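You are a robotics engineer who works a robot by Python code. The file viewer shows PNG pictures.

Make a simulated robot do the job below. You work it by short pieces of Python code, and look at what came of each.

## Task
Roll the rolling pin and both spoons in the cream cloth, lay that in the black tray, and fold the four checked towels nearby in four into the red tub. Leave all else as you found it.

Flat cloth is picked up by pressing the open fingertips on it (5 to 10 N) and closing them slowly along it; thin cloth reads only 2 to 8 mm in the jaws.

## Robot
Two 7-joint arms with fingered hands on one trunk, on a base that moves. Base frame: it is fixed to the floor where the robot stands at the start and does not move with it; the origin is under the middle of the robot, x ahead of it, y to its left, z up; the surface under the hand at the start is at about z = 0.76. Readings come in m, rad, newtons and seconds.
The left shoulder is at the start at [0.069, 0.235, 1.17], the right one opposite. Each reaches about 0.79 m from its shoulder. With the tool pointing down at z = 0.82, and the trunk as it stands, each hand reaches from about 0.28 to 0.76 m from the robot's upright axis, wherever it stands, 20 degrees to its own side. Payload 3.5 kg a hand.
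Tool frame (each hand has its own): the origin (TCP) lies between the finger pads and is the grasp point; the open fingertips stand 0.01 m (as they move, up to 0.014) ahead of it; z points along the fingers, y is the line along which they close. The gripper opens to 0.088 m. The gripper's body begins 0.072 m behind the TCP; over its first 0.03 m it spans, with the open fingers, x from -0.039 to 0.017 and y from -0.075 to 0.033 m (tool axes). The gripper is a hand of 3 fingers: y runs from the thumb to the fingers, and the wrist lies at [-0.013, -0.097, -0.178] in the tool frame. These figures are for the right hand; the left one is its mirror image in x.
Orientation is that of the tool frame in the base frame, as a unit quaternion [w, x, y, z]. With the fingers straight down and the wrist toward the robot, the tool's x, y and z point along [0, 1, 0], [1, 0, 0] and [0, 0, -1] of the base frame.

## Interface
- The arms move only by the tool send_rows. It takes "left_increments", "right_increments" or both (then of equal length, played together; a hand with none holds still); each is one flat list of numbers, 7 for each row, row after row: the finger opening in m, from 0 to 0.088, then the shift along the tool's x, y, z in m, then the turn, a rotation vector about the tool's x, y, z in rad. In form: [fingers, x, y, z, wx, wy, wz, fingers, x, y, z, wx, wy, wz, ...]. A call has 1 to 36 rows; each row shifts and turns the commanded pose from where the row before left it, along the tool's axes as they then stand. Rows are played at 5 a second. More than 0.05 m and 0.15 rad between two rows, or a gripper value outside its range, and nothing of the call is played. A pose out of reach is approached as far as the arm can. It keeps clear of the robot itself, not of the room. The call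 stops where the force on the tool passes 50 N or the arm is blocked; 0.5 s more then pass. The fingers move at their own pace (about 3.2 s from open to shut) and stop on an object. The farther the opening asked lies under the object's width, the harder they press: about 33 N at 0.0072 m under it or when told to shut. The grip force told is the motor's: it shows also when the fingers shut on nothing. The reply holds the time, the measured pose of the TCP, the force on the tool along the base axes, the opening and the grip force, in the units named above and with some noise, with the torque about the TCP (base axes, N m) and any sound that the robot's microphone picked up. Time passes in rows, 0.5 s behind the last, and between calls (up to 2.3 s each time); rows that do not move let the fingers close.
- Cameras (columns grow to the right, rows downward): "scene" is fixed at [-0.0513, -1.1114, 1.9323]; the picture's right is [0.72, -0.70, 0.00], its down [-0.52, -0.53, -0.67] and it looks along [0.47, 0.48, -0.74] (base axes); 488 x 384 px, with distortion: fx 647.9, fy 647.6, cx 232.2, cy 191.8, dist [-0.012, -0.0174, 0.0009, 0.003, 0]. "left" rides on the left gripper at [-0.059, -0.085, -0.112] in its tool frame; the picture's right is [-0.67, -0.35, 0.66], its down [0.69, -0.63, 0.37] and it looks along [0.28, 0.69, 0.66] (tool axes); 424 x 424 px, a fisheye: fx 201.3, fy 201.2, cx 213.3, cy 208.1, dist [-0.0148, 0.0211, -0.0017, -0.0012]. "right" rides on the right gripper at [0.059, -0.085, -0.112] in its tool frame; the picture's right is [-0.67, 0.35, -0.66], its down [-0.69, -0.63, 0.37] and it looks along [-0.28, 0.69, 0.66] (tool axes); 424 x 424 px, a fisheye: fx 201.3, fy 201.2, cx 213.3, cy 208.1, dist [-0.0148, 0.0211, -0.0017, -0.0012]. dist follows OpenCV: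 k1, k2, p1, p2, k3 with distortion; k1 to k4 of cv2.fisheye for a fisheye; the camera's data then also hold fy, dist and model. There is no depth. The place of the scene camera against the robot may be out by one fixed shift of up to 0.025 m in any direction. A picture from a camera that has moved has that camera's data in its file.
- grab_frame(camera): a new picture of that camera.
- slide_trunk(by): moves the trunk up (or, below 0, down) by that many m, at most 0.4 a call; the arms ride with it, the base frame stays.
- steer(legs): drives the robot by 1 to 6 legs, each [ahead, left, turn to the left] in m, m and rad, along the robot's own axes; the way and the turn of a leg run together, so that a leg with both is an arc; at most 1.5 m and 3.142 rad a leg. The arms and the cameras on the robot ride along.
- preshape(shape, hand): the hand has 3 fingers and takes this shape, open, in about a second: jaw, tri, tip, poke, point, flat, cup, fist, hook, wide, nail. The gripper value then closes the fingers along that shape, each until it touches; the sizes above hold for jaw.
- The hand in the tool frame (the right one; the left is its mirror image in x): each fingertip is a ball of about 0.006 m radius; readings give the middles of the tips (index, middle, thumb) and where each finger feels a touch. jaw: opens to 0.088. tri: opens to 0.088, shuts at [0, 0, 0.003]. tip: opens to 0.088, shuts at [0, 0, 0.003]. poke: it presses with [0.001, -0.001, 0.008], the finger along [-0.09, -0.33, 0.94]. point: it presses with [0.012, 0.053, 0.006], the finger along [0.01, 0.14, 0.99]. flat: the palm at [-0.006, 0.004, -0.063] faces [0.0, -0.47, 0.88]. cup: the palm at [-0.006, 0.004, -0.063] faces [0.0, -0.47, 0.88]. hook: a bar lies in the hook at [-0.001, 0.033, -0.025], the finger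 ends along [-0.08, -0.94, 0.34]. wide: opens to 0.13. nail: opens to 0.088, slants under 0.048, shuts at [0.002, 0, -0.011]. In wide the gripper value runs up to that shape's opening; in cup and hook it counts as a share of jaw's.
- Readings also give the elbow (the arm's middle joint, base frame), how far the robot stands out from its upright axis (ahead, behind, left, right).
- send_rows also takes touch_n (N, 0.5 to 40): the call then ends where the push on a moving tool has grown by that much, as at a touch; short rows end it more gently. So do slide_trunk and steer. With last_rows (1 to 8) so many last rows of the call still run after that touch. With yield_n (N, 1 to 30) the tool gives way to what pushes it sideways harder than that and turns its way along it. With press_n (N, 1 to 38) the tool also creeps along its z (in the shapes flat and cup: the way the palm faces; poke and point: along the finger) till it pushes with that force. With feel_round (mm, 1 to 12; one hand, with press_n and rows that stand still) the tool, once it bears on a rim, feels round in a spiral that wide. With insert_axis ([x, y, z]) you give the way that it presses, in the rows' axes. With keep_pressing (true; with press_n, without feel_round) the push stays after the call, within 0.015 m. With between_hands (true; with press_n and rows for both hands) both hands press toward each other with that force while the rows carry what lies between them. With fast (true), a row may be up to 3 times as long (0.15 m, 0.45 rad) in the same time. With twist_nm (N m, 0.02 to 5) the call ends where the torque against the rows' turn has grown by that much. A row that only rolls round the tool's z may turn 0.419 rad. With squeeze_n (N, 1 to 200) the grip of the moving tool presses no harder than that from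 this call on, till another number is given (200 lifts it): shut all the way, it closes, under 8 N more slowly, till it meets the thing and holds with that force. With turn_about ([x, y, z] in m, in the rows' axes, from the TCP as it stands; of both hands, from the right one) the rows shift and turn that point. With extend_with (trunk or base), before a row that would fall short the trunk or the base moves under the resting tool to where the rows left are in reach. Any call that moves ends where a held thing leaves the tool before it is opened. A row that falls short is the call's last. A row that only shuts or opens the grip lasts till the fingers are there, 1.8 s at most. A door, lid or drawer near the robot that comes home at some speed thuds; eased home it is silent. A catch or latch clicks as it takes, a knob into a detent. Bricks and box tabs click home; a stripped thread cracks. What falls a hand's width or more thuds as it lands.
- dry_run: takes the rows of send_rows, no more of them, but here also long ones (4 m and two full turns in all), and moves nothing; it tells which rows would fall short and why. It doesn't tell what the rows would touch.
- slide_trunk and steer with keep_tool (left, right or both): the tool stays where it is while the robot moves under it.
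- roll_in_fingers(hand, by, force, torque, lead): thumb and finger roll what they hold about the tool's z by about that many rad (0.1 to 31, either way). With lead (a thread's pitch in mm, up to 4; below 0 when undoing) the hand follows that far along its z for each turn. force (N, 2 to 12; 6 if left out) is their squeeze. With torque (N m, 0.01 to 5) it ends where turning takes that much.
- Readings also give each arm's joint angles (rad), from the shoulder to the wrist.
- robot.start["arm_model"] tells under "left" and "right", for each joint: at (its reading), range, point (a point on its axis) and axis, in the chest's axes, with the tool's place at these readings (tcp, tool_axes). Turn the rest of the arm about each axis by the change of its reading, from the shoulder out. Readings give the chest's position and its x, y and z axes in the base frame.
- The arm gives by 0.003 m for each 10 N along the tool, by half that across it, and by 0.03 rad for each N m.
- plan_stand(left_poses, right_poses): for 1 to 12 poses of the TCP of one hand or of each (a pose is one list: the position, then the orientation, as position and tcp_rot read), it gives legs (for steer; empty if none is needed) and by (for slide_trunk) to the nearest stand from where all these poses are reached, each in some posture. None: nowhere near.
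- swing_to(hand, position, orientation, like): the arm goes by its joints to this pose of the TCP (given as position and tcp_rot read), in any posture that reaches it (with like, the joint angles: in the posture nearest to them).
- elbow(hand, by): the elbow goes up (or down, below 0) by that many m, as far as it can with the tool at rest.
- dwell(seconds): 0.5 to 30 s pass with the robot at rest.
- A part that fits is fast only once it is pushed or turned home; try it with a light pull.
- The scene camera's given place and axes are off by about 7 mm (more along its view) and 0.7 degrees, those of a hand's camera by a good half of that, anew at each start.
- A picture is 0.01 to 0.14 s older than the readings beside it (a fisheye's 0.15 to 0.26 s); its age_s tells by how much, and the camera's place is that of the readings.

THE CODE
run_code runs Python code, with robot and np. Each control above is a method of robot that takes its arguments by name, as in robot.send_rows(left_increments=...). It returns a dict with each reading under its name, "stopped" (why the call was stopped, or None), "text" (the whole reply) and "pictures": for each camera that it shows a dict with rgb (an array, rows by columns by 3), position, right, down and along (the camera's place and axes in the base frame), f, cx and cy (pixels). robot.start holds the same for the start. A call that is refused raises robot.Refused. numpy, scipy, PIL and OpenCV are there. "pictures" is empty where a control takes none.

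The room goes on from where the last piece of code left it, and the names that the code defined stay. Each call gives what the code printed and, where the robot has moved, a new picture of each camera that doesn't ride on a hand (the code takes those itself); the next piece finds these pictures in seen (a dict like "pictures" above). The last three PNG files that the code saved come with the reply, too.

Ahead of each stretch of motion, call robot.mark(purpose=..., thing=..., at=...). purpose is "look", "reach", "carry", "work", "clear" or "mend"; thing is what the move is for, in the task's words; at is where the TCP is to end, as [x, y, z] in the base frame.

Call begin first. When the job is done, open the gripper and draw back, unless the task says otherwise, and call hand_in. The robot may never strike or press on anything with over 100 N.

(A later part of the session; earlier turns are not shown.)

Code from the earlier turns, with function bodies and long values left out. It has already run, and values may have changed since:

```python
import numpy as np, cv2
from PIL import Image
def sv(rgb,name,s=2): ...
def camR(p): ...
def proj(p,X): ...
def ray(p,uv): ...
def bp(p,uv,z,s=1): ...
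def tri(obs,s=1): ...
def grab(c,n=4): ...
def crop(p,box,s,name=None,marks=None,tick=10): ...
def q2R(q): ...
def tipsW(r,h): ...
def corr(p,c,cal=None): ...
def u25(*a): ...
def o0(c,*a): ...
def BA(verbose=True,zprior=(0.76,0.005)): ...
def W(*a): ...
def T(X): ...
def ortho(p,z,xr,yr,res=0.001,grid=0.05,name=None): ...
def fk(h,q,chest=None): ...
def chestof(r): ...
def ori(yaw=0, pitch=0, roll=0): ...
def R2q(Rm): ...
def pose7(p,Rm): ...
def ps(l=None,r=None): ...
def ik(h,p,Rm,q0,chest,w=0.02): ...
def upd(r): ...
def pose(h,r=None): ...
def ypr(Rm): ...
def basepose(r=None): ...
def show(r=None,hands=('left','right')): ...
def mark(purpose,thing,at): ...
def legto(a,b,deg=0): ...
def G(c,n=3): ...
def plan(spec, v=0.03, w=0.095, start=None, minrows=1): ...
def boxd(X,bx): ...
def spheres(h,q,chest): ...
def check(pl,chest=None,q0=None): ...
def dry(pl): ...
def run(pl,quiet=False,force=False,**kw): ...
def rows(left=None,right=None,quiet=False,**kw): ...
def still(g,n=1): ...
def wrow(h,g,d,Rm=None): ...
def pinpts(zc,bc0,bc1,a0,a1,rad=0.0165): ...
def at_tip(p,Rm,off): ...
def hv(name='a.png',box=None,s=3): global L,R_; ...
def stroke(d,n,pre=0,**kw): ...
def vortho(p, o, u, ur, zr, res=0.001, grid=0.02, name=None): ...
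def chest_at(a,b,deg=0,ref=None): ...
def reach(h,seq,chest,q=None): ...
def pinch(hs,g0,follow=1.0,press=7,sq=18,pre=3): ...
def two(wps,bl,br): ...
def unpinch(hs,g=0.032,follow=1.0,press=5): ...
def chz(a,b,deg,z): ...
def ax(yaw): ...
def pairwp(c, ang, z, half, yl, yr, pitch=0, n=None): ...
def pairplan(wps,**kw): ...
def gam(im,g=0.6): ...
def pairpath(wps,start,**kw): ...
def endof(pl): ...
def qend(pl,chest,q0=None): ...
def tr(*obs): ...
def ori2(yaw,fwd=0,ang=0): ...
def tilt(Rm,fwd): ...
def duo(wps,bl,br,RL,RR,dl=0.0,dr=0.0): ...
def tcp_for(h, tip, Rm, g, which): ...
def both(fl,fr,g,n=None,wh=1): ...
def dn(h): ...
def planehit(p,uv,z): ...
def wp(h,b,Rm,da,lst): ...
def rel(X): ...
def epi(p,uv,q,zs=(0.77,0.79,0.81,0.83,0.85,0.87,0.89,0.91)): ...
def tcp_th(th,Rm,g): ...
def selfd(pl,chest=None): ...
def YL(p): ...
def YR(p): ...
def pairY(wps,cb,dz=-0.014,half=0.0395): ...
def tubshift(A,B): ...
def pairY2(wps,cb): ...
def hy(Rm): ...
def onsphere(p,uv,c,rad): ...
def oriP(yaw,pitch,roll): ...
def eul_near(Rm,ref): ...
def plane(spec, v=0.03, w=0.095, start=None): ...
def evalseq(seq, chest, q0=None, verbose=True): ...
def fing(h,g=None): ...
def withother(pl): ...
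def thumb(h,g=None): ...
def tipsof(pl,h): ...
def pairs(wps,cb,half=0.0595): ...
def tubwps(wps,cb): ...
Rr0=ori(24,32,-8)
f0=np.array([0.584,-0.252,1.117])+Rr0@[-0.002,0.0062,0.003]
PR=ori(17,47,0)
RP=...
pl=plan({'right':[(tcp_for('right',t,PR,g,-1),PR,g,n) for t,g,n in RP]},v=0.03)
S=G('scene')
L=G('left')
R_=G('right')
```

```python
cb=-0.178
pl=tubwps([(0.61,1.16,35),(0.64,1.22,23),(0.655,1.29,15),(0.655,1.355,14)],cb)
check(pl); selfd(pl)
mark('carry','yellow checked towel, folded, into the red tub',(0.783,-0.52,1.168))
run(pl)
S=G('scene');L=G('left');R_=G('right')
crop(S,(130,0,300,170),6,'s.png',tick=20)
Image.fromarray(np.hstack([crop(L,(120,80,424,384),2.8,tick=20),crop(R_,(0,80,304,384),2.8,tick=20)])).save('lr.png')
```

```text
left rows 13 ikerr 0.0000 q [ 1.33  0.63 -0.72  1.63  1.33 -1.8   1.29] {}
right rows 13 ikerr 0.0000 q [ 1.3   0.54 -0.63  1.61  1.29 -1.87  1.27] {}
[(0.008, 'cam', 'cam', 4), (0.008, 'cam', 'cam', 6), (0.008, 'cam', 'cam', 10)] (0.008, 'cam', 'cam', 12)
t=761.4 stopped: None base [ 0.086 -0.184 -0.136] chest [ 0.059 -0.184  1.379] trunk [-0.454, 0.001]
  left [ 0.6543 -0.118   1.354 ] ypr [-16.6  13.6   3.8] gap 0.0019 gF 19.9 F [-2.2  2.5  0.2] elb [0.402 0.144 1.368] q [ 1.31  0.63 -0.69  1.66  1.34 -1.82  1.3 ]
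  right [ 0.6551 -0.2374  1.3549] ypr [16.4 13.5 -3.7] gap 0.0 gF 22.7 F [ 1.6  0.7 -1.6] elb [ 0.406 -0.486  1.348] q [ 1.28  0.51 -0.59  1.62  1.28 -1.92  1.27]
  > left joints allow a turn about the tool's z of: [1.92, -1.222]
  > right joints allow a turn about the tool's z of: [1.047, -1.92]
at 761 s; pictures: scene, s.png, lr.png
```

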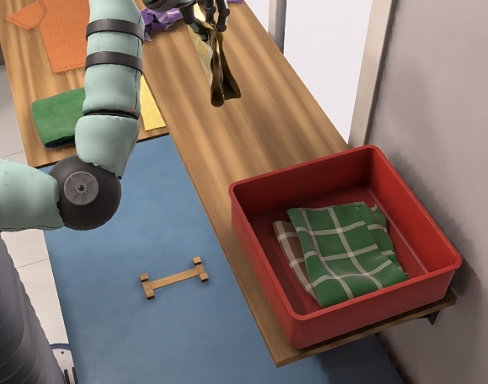

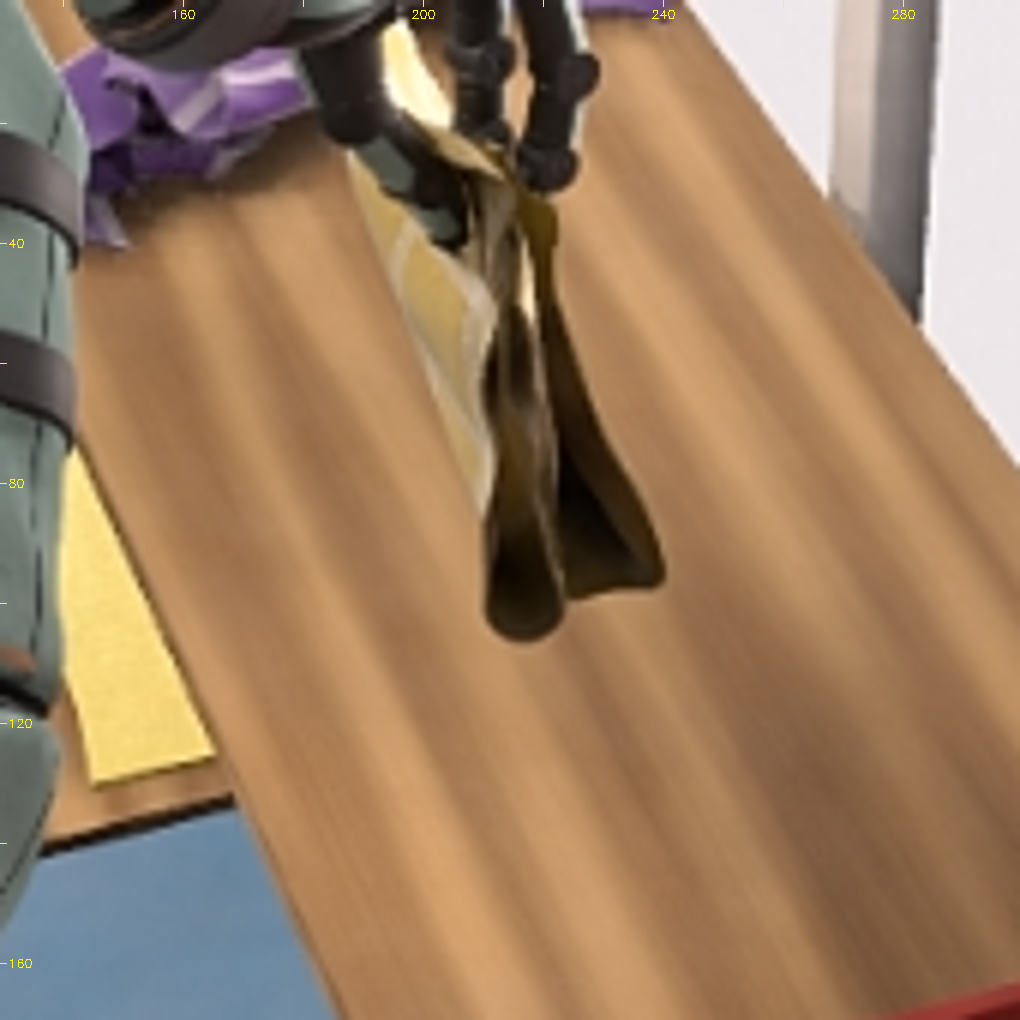

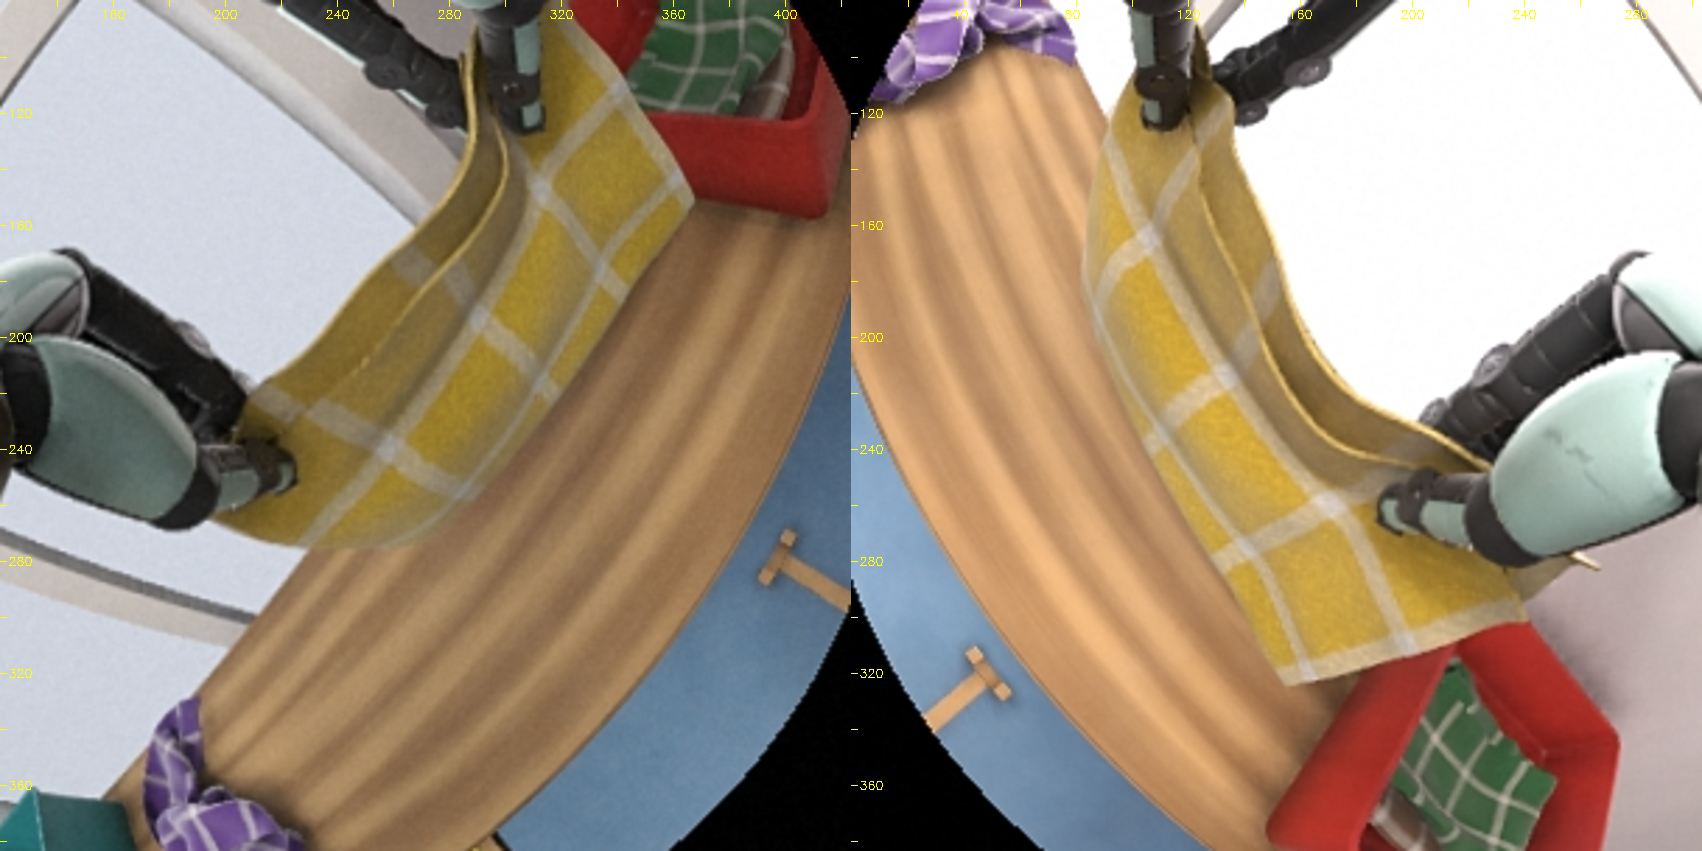

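```python
A=tr((L,(250,275)),(R_,(82,175))); B=tr((L,(367,151)),(R_,(155,324)))
r=upd(robot.steer(legs=[legto(0.083,-0.524,0)])); show(r)
cb=-0.517
pl=tubwps([(0.655,1.335,6),(0.652,1.285,-3)],cb)
check(pl)
run(pl)
S=G('scene');L=G('left');R_=G('right')
crop(S,(200,120,488,384),3.5,'s.png',tick=20)
Image.fromarray(np.hstack([crop(L,(120,80,424,384),2.8,tick=20),crop(R_,(0,80,304,384),2.8,tick=20)])).save('lr.png')
```

```text
[ 0.6812 -0.0981  1.2546] [array([ 9. , -0.2]), array([ 3.3, -8.6])]
[ 0.638  -0.285   1.2586] [array([ 0.2, -0.2]), array([-0. , -0.3])]
t=764.3 stopped: None base [ 0.084 -0.526  0.322] chest [ 0.057 -0.526  1.379] trunk [-0.454, 0.001]
  left [ 0.6515 -0.4581  1.3544] ypr [-16.4  13.6   3.9] gap 0.0019 gF 20.0 F [-0.8  1.8  0.3] elb [ 0.398 -0.195  1.368] q [ 1.31  0.63 -0.69  1.66  1.34 -1.83  1.3 ]
  right [ 0.6532 -0.5777  1.3548] ypr [16.6 13.4 -3.8] gap 0.0 gF 22.4 F [ 1.   2.9 -0.3] elb [ 0.404 -0.824  1.349] q [ 1.28  0.51 -0.59  1.62  1.28 -1.92  1.27]
left rows 4 ikerr 0.0000 q [ 1.29  0.55 -0.72  1.43  1.52 -1.86  1.23] {}
right rows 4 ikerr 0.0000 q [ 1.25  0.45 -0.61  1.4   1.45 -1.96  1.23] {}
t=765.5 stopped: None base [ 0.084 -0.526  0.322] chest [ 0.057 -0.523  1.379] trunk [-0.454, 0.001]
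  left [ 0.6521 -0.4551  1.2849] ypr [-16.   -2.8  -0.8] gap 0.0019 gF 20.2 F [-1.8  2.   1.7] elb [ 0.401 -0.212  1.355] q [ 1.29  0.56 -0.73  1.44  1.53 -1.86  1.24]
  right [ 0.6514 -0.5737  1.285 ] ypr [16.3 -2.8  0.6] gap 0.0 gF 21.9 F [3.3 1.9 0.2] elb [ 0.405 -0.809  1.336] q [ 1.26  0.46 -0.62  1.42  1.46 -1.96  1.24]
  > left joints allow a turn about the tool's z of: [1.396, -1.222]
  > right joints allow a turn about the tool's z of: [1.222, -1.396]
at 766 s; pictures: scene, s.png, lr.png
```

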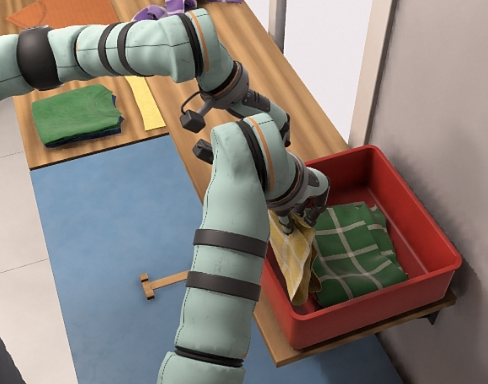

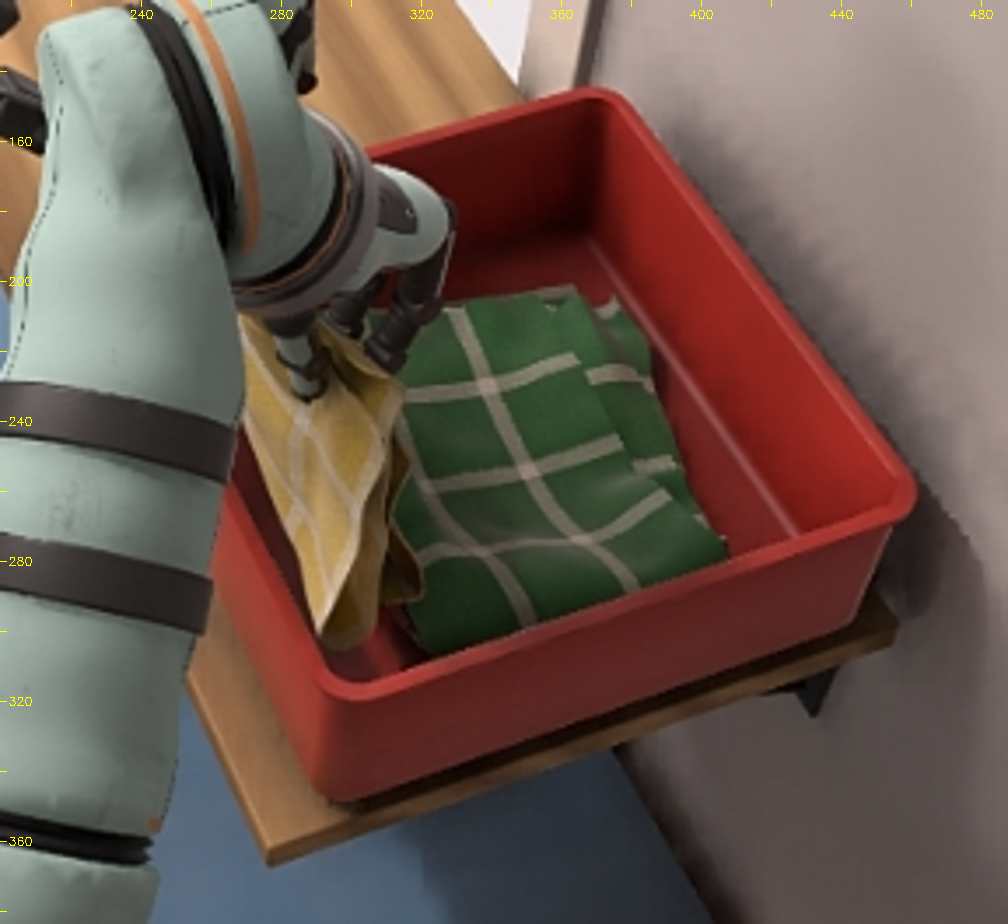

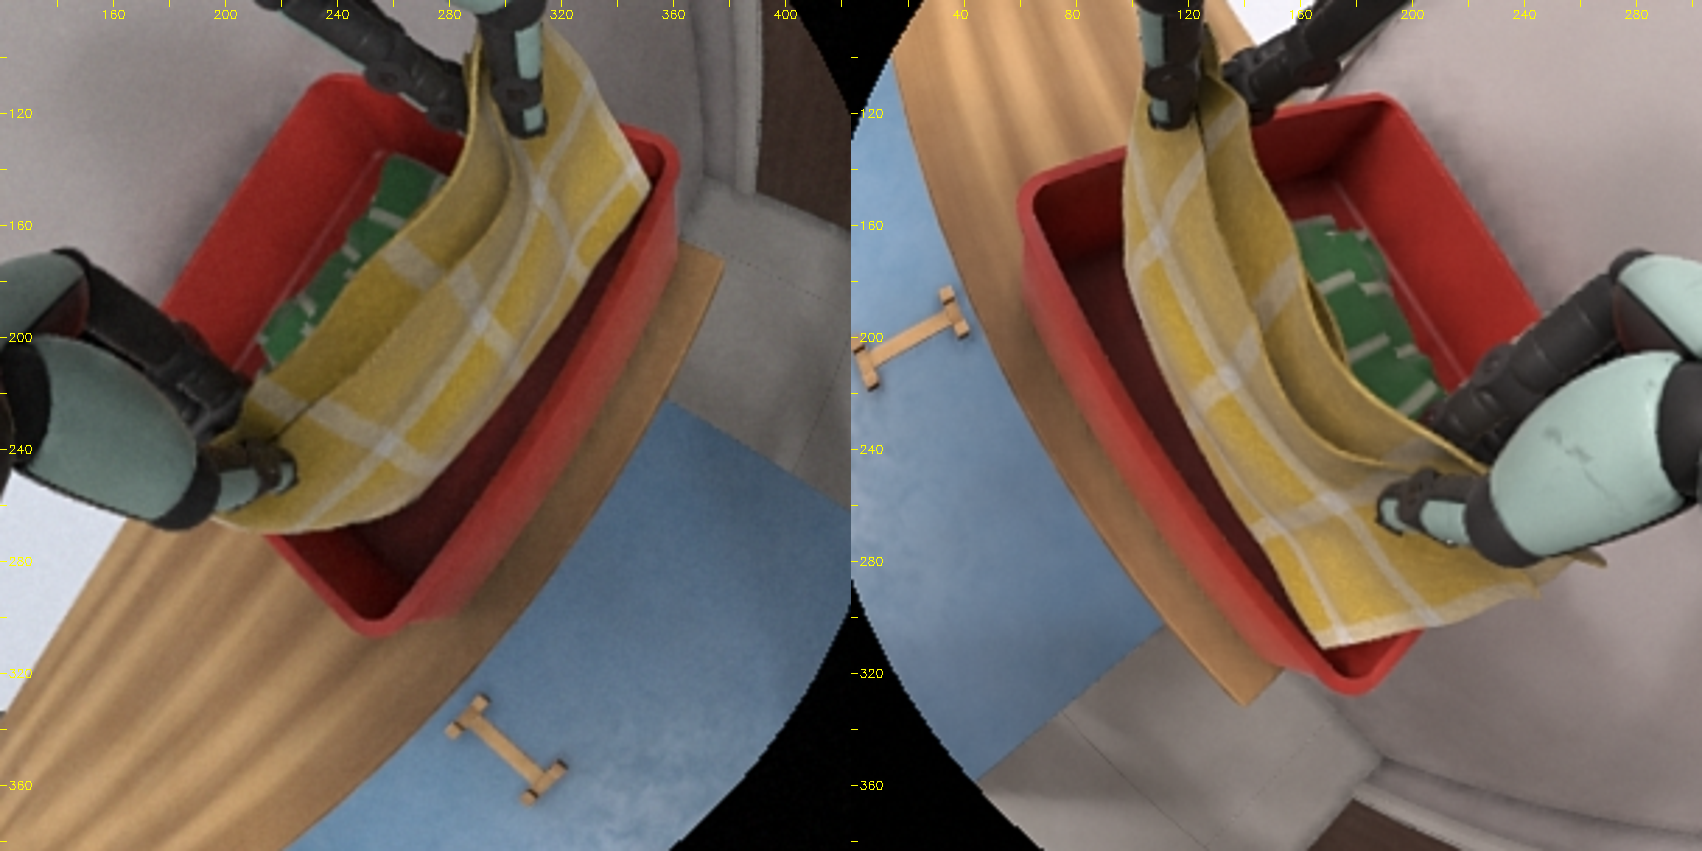

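```python
cb=-0.520
pl=tubwps([(0.657,1.232,-2),(0.706,1.222,4),(0.756,1.195,10),(0.782,1.168,13)],cb)
check(pl)
run(pl)
S=G('scene');L=G('left');R_=G('right')
crop(S,(200,120,488,384),3.5,'s.png',tick=20)
Image.fromarray(np.hstack([crop(L,(140,80,424,424),2.8,tick=20),crop(R_,(0,80,284,424),2.8,tick=20)])).save('lr.png')
Image.fromarray(np.hstack([ortho(p,1.145,(0.6,0.9),(-0.69,-0.38),0.0006) for p in (S,L,R_)])).save('o.png')
```

```text
left rows 9 ikerr 0.0000 q [ 1.26  0.33 -0.88  0.81  0.96 -0.99  0.73] {'tubN': (0.046, 'cam', 9), 'tubF': (0.032, 'finger', 9), 'tubL': (0.038, 'wrist', 9)}
right rows 9 ikerr 0.0000 q [ 1.24  0.29 -0.78  0.8   0.9  -1.02  0.69] {'tubN': (0.046, 'cam', 9), 'tubF': (0.032, 'finger', 9), 'tubR': (0.044, 'wrist', 9)}
t=767.9 stopped: None base [ 0.084 -0.526  0.322] chest [ 0.058 -0.524  1.379] trunk [-0.454, 0.001]
  left [ 0.7822 -0.4608  1.1682] ypr [-16.7  12.3   3.5] gap 0.0019 gF 20.3 F [-2.2  0.9  0.3] elb [ 0.403 -0.277  1.313] q [ 1.24  0.32 -0.81  0.83  0.94 -1.02  0.71]
  right [ 0.7828 -0.5805  1.1682] ypr [16.2 12.5 -3.6] gap 0.0 gF 21.9 F [-0.1  3.   1.5] elb [ 0.401 -0.76   1.306] q [ 1.22  0.28 -0.72  0.82  0.87 -1.05  0.69]
  > left joints allow a turn about the tool's z of: [0.524, -0.873]
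  > right joints allow a turn about the tool's z of: [0.698, -0.524]
at 768 s; pictures: scene, s.png, lr.png, o.png
```

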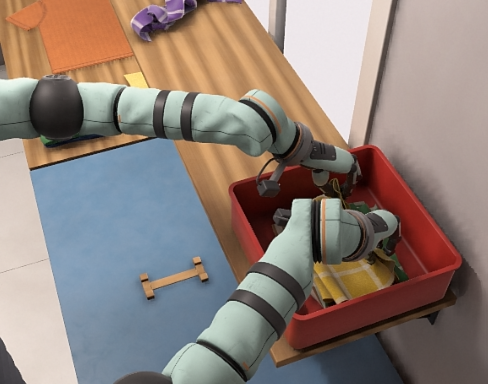

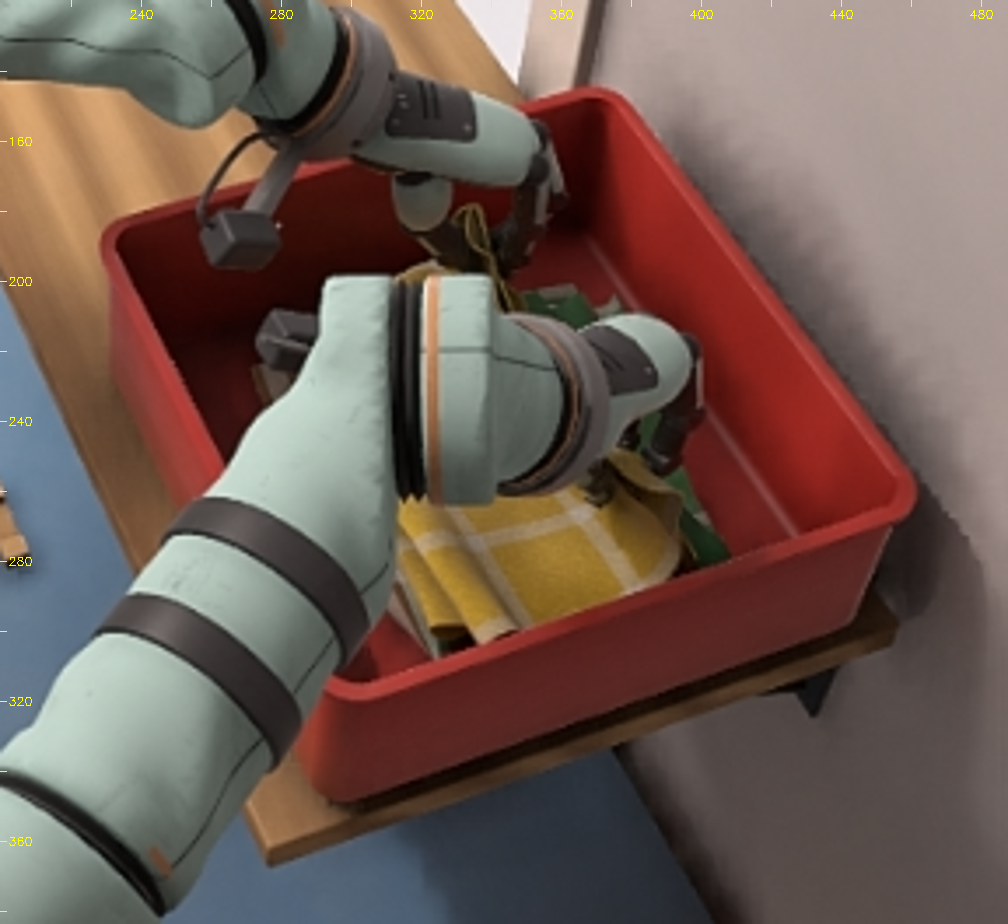

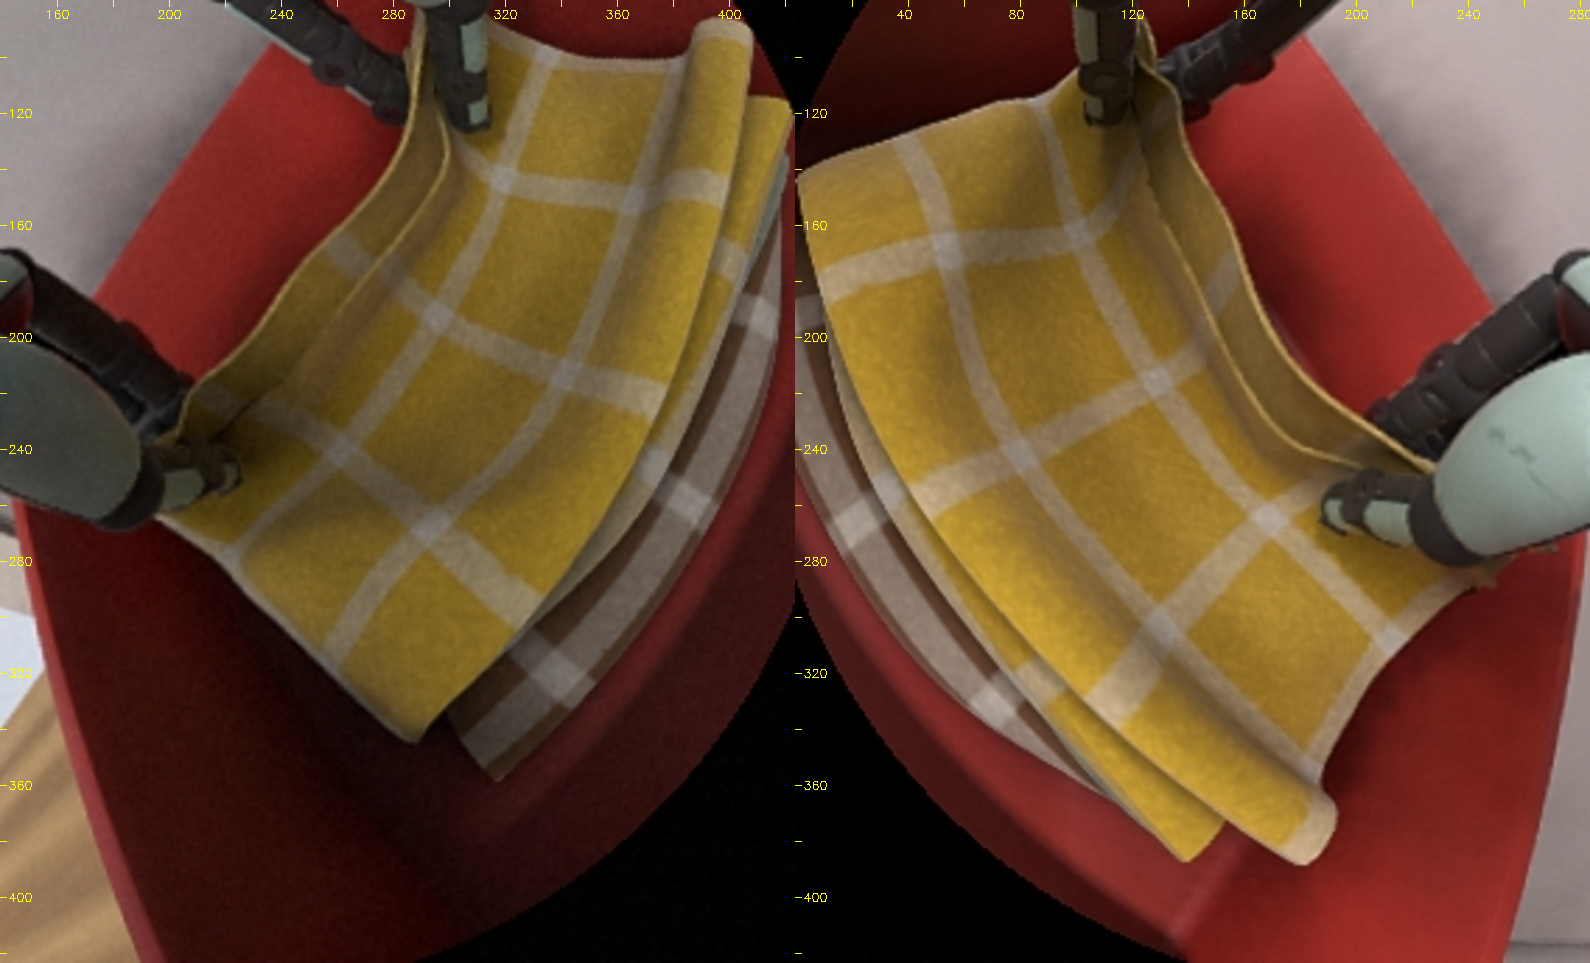

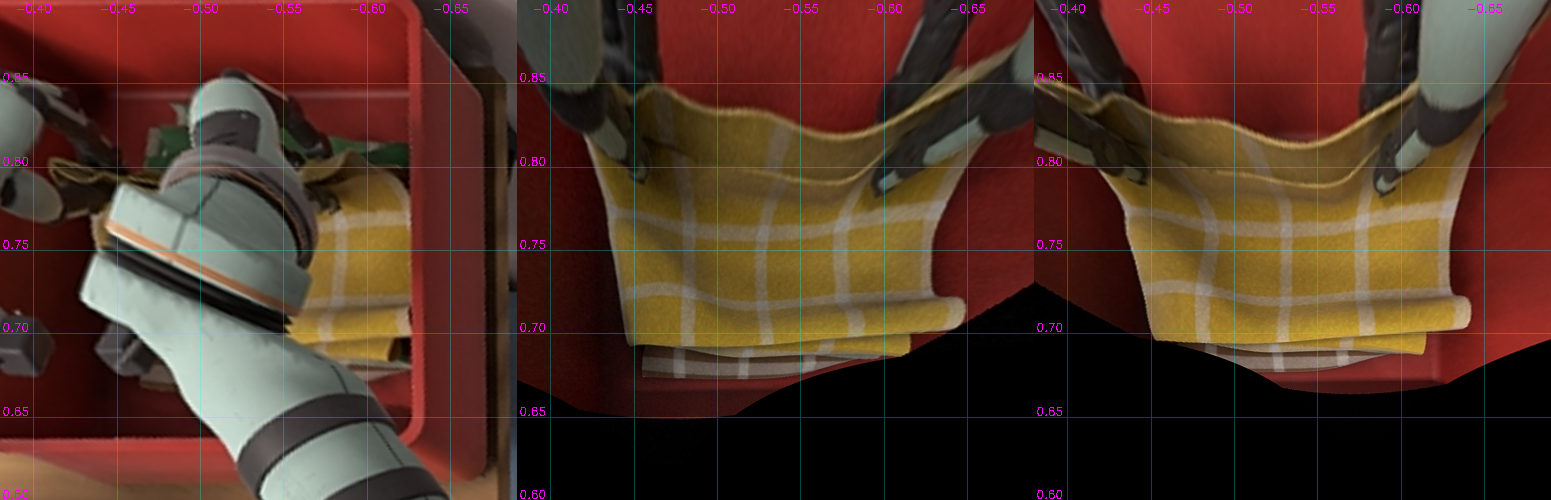

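```python
RLt,RRt=tilt(ori(-16),10),tilt(ori(16),10)
def both(a,z,g,t,n,cb=cb,half=0.0595): return ((a,cb+half,z),tilt(ori(-16),t),g,n),((a,cb-half,z),tilt(ori(16),t),g,n)
X=[both(0.793,1.162,0.02,12,4),both(0.806,1.162,0.04,10,4)]
pl=plan({'left':[x[0] for x in X],'right':[x[1] for x in X]},v=0.02)
check(pl)
mark('clear','yellow checked towel, in the red tub',(0.80,cb,1.26))
run(pl)
S=G('scene');L=G('left');R_=G('right')
crop(S,(200,120,488,384),3.5,'s.png',tick=20)
Image.fromarray(np.hstack([crop(L,(140,80,424,424),2.8,tick=20),crop(R_,(0,80,284,424),2.8,tick=20)])).save('lr.png')
```

```text
left rows 8 ikerr 0.0018 q [ 1.44  0.11 -0.75  0.2   1.1  -0.79  0.28] {'wall': (0.035, 'finger', 8), 'tubN': (0.047, 'cam', 0), 'tubF': (0.007, 'finger', 8), 'tubL': (0.034, 'wrist', 3)}
right rows 8 ikerr 0.0023 q [ 1.44  0.1  -0.68  0.2   1.03 -0.79  0.28] {'wall': (0.036, 'finger', 8), 'tubN': (0.047, 'cam', 0), 'tubF': (0.007, 'finger', 8), 'tubR': (0.04, 'wrist', 3)}
NOT RUN: right hand would fall short: row 8 (row 8: the arm is stretched; short by 0.003 m and 0.0 rad; the last pose is in reach with the trunk moved by -0.05 m; with extend_with the robot looks for a place from which the rows are in reach)
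Traceback (most recent call last):
  File "code334", line 7, in <module>
    run(pl)
    ~~~^^^^
  File "code11", line 72, in run
    if 'every row is in reach' not in t: print('NOT RUN:',t); raise Exception('out of reach')
                                                              ^^^^^^^^^^^^^^^^^^^^^^^^^^^^^^^
Exception: out of reach
at 768 s; pictures: scene
```

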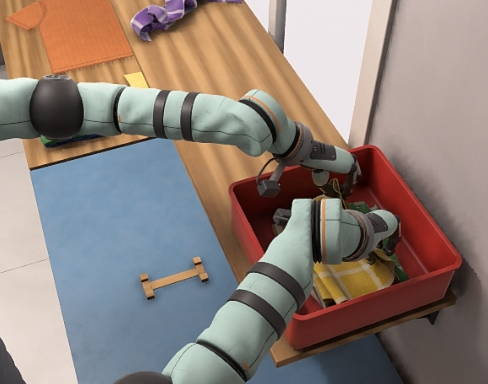

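```python
X=[both(0.793,1.162,0.02,15,4),both(0.805,1.164,0.04,16,4)]
pl=plan({'left':[x[0] for x in X],'right':[x[1] for x in X]},v=0.02)
check(pl)
run(pl)
S=G('scene');L=G('left');R_=G('right')
crop(S,(200,120,488,384),3.5,'s.png',tick=20)
Image.fromarray(np.hstack([crop(L,(140,80,424,424),2.8,tick=20),crop(R_,(0,80,284,424),2.8,tick=20)])).save('lr.png')
```

```text
left rows 8 ikerr 0.0000 q [ 1.3   0.24 -0.83  0.6   0.9  -0.83  0.58] {'wall': (0.039, 'finger', 8), 'tubN': (0.042, 'cam', 3), 'tubF': (0.012, 'finger', 8), 'tubL': (0.029, 'wrist', 6)}
right rows 8 ikerr 0.0000 q [ 1.29  0.21 -0.74  0.58  0.84 -0.85  0.56] {'wall': (0.039, 'finger', 8), 'tubN': (0.042, 'cam', 3), 'tubF': (0.012, 'finger', 8), 'tubR': (0.035, 'wrist', 6)}
t=770.7 stopped: None base [ 0.084 -0.526  0.322] chest [ 0.058 -0.524  1.379] trunk [-0.454, 0.001]
  left [ 0.8052 -0.4604  1.1644] ypr [-16.4  15.4   4.5] gap 0.0375 gF 0.0 F [-2.1  0.6 -0.2] elb [ 0.405 -0.301  1.322] q [ 1.29  0.26 -0.82  0.64  0.89 -0.86  0.61]
  right [ 0.8045 -0.5791  1.1635] ypr [16.6 15.1 -4.6] gap 0.04 gF 0.0 F [-0.1  0.6 -0.5] elb [ 0.404 -0.737  1.318] q [ 1.28  0.22 -0.74  0.62  0.83 -0.87  0.58]
  > left joints allow a turn about the tool's z of: [0.175, -0.524]
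  > right joints allow a turn about the tool's z of: [0.524, -0.175]
at 771 s; pictures: scene, s.png, lr.png
```

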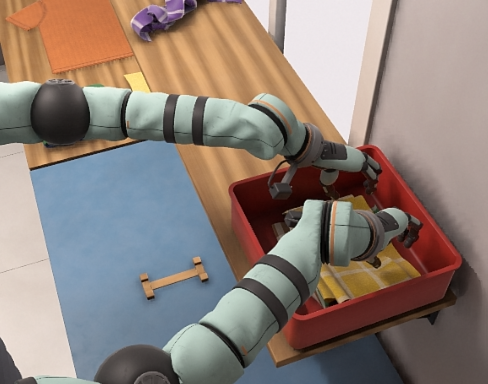

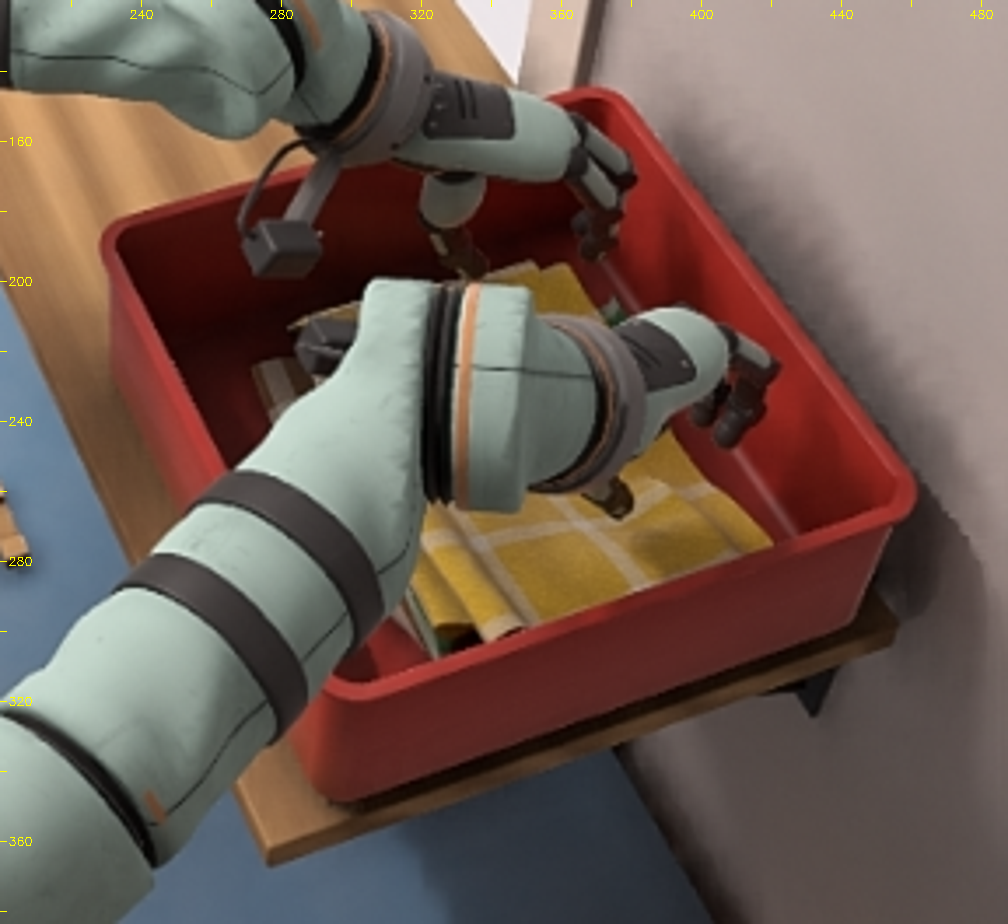

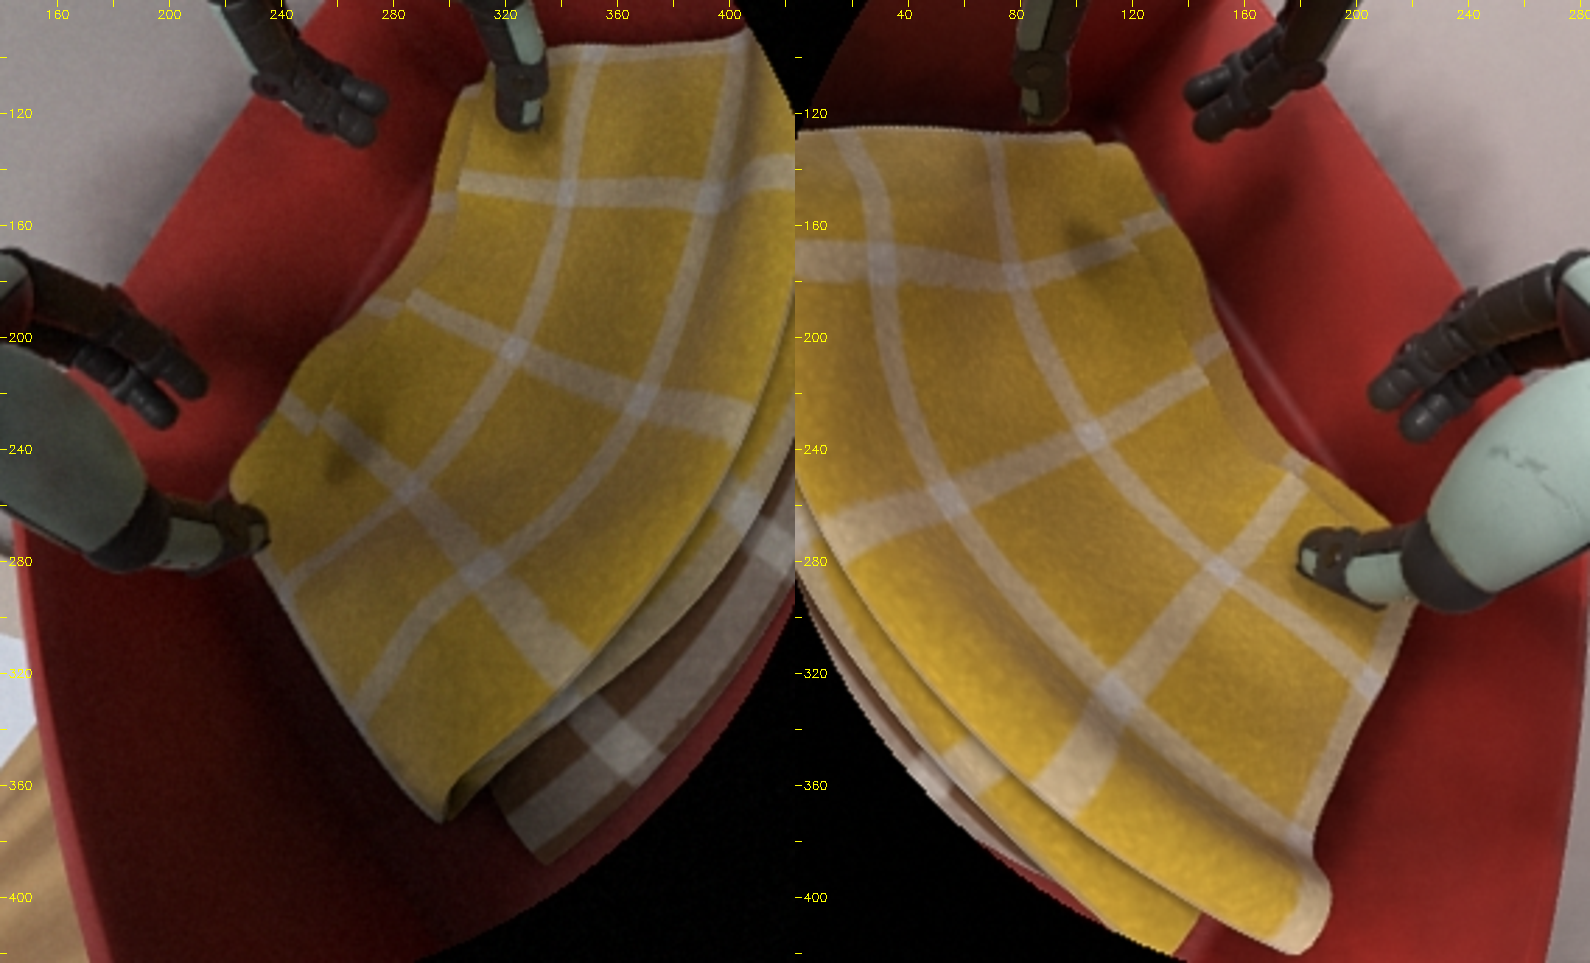

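```python
pl=plan({'left':[((0.79,cb+0.06,1.225),tilt(ori(-16),16),0.04),((0.70,-0.44,1.285),ori(-14,24,4),0.045),((0.47,-0.36,1.25),ori(-10,45,0),0.045)],
         'right':[((0.79,cb-0.06,1.225),tilt(ori(16),16),0.04),((0.71,-0.59,1.285),ori(14,20,-3),0.04),((0.575,-0.615,1.245),ori(10,25,0),0.04)]},v=0.04)
check(pl); selfd(pl)
run(pl,quiet=True)
Sy=G('scene',5); crop(Sy,(200,120,488,384),3.5,'s.png',tick=20)
mark('reach','purple checked towel',(0.6,0.12,1.2))
r=upd(robot.steer(legs=[legto(0.075,0.17,0)])); show(r)
S=G('scene',5);L=G('left');R_=G('right',5)
crop(S,(100,0,280,90),6,'s2.png',tick=10)
Image.fromarray(np.hstack([crop(L,(0,0,424,424),2,tick=20),crop(R_,(0,0,424,424),2,tick=20)])).save('lr.png')
```

```text
left rows 11 ikerr 0.0443 q [-0.1  -0.35 -0.05  2.46  0.49 -1.12 -0.18] {'wall': (0.039, 'finger', 0), 'tubF': (0.012, 'finger', 0), 'tubL': (0.03, 'wrist', 0)}
right rows 11 ikerr 0.0000 q [ 0.74  0.57 -0.58  2.17  0.81 -1.84  1.42] {'wall': (0.039, 'finger', 0), 'tubF': (0.012, 'finger', 0), 'tubR': (0.036, 'wrist', 0)}
[(0.008, 'cam', 'cam', 0), (0.01, 'cam', 'cam', 2), (0.031, 'cam', 'cam', 4)] (0.152, 'cam', 'cam', 10)
NOT RUN: left hand would fall short: row 10, 11 (row 10: joint 4 at its end (1 is at the shoulder); short by 0.031 m and 0.052 rad; the last pose is in reach with the trunk moved by -0.3 m; with extend_with the robot looks for a place from which the rows are in reach)
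Traceback (most recent call last):
  File "code336", line 4, in <module>
    run(pl,quiet=True)
    ~~~^^^^^^^^^^^^^^^
  File "code11", line 72, in run
    if 'every row is in reach' not in t: print('NOT RUN:',t); raise Exception('out of reach')
                                                              ^^^^^^^^^^^^^^^^^^^^^^^^^^^^^^^
Exception: out of reach
at 771 s; pictures: scene
```

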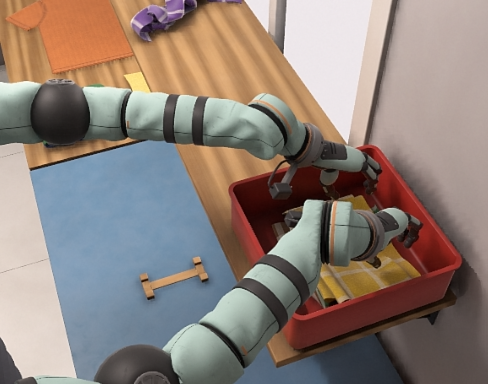

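```python
pl=plan({'left':[((0.79,cb+0.06,1.225),tilt(ori(-16),16),0.04),((0.70,-0.44,1.28),ori(-14,20,4),0.045),((0.55,-0.40,1.245),ori(-12,25,0),0.045),((0.49,-0.38,1.16),ori(-12,32,0),0.045)],
         'right':[((0.79,cb-0.06,1.225),tilt(ori(16),16),0.04),((0.72,-0.59,1.28),ori(14,20,-3),0.04),((0.62,-0.61,1.26),ori(10,22,0),0.04),((0.585,-0.615,1.245),ori(10,24,0),0.04)]},v=0.04)
check(pl); selfd(pl)
run(pl,quiet=True)
Sy=G('scene',5); crop(Sy,(200,120,488,384),3.5,'s.png',tick=20)
mark('reach','purple checked towel',(0.6,0.12,1.2))
r=upd(robot.steer(legs=[legto(0.075,0.17,0)])); show(r)
S=G('scene',5);L=G('left');R_=G('right',5)
crop(S,(100,0,280,90),6,'s2.png',tick=10)
Image.fromarray(np.hstack([crop(L,(0,0,424,424),2,tick=20),crop(R_,(0,0,424,424),2,tick=20)])).save('lr.png')
```

```text
left rows 11 ikerr 0.0000 q [ 0.38  0.89 -0.79  2.45  0.29 -1.46  1.53] {'wall': (0.039, 'finger', 0), 'tubF': (0.012, 'finger', 0), 'tubL': (0.03, 'wrist', 0)}
right rows 11 ikerr 0.0000 q [ 0.77  0.57 -0.58  2.12  0.83 -1.82  1.41] {'wall': (0.039, 'finger', 0), 'tubF': (0.012, 'finger', 0), 'tubR': (0.036, 'wrist', 0)}
[(0.008, 'cam', 'cam', 0), (0.011, 'cam', 'cam', 2), (0.033, 'cam', 'cam', 4)] (0.159, 'cam', 'cam', 10)
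t=778.3 stopped: None base [0.074 0.191 0.036] chest [0.047 0.189 1.379] trunk [-0.454, 0.001]
  left [0.4814 0.333  1.1592] ypr [-12.   32.2   0.3] gap 0.044 gF 0.1 F [-0.4  2.3  0.6] elb [0.209 0.647 1.204] q [ 0.39  0.9  -0.8   2.45  0.28 -1.46  1.56]
  right [0.5763 0.098  1.2448] ypr [ 9.8 23.9  0. ] gap 0.04 gF 0.1 F [0.2 2.2 1.1] elb [ 0.325 -0.171  1.227] q [ 0.79  0.6  -0.61  2.12  0.84 -1.83  1.44]
at 778 s; pictures: scene, s.png, s2.png, lr.png
```

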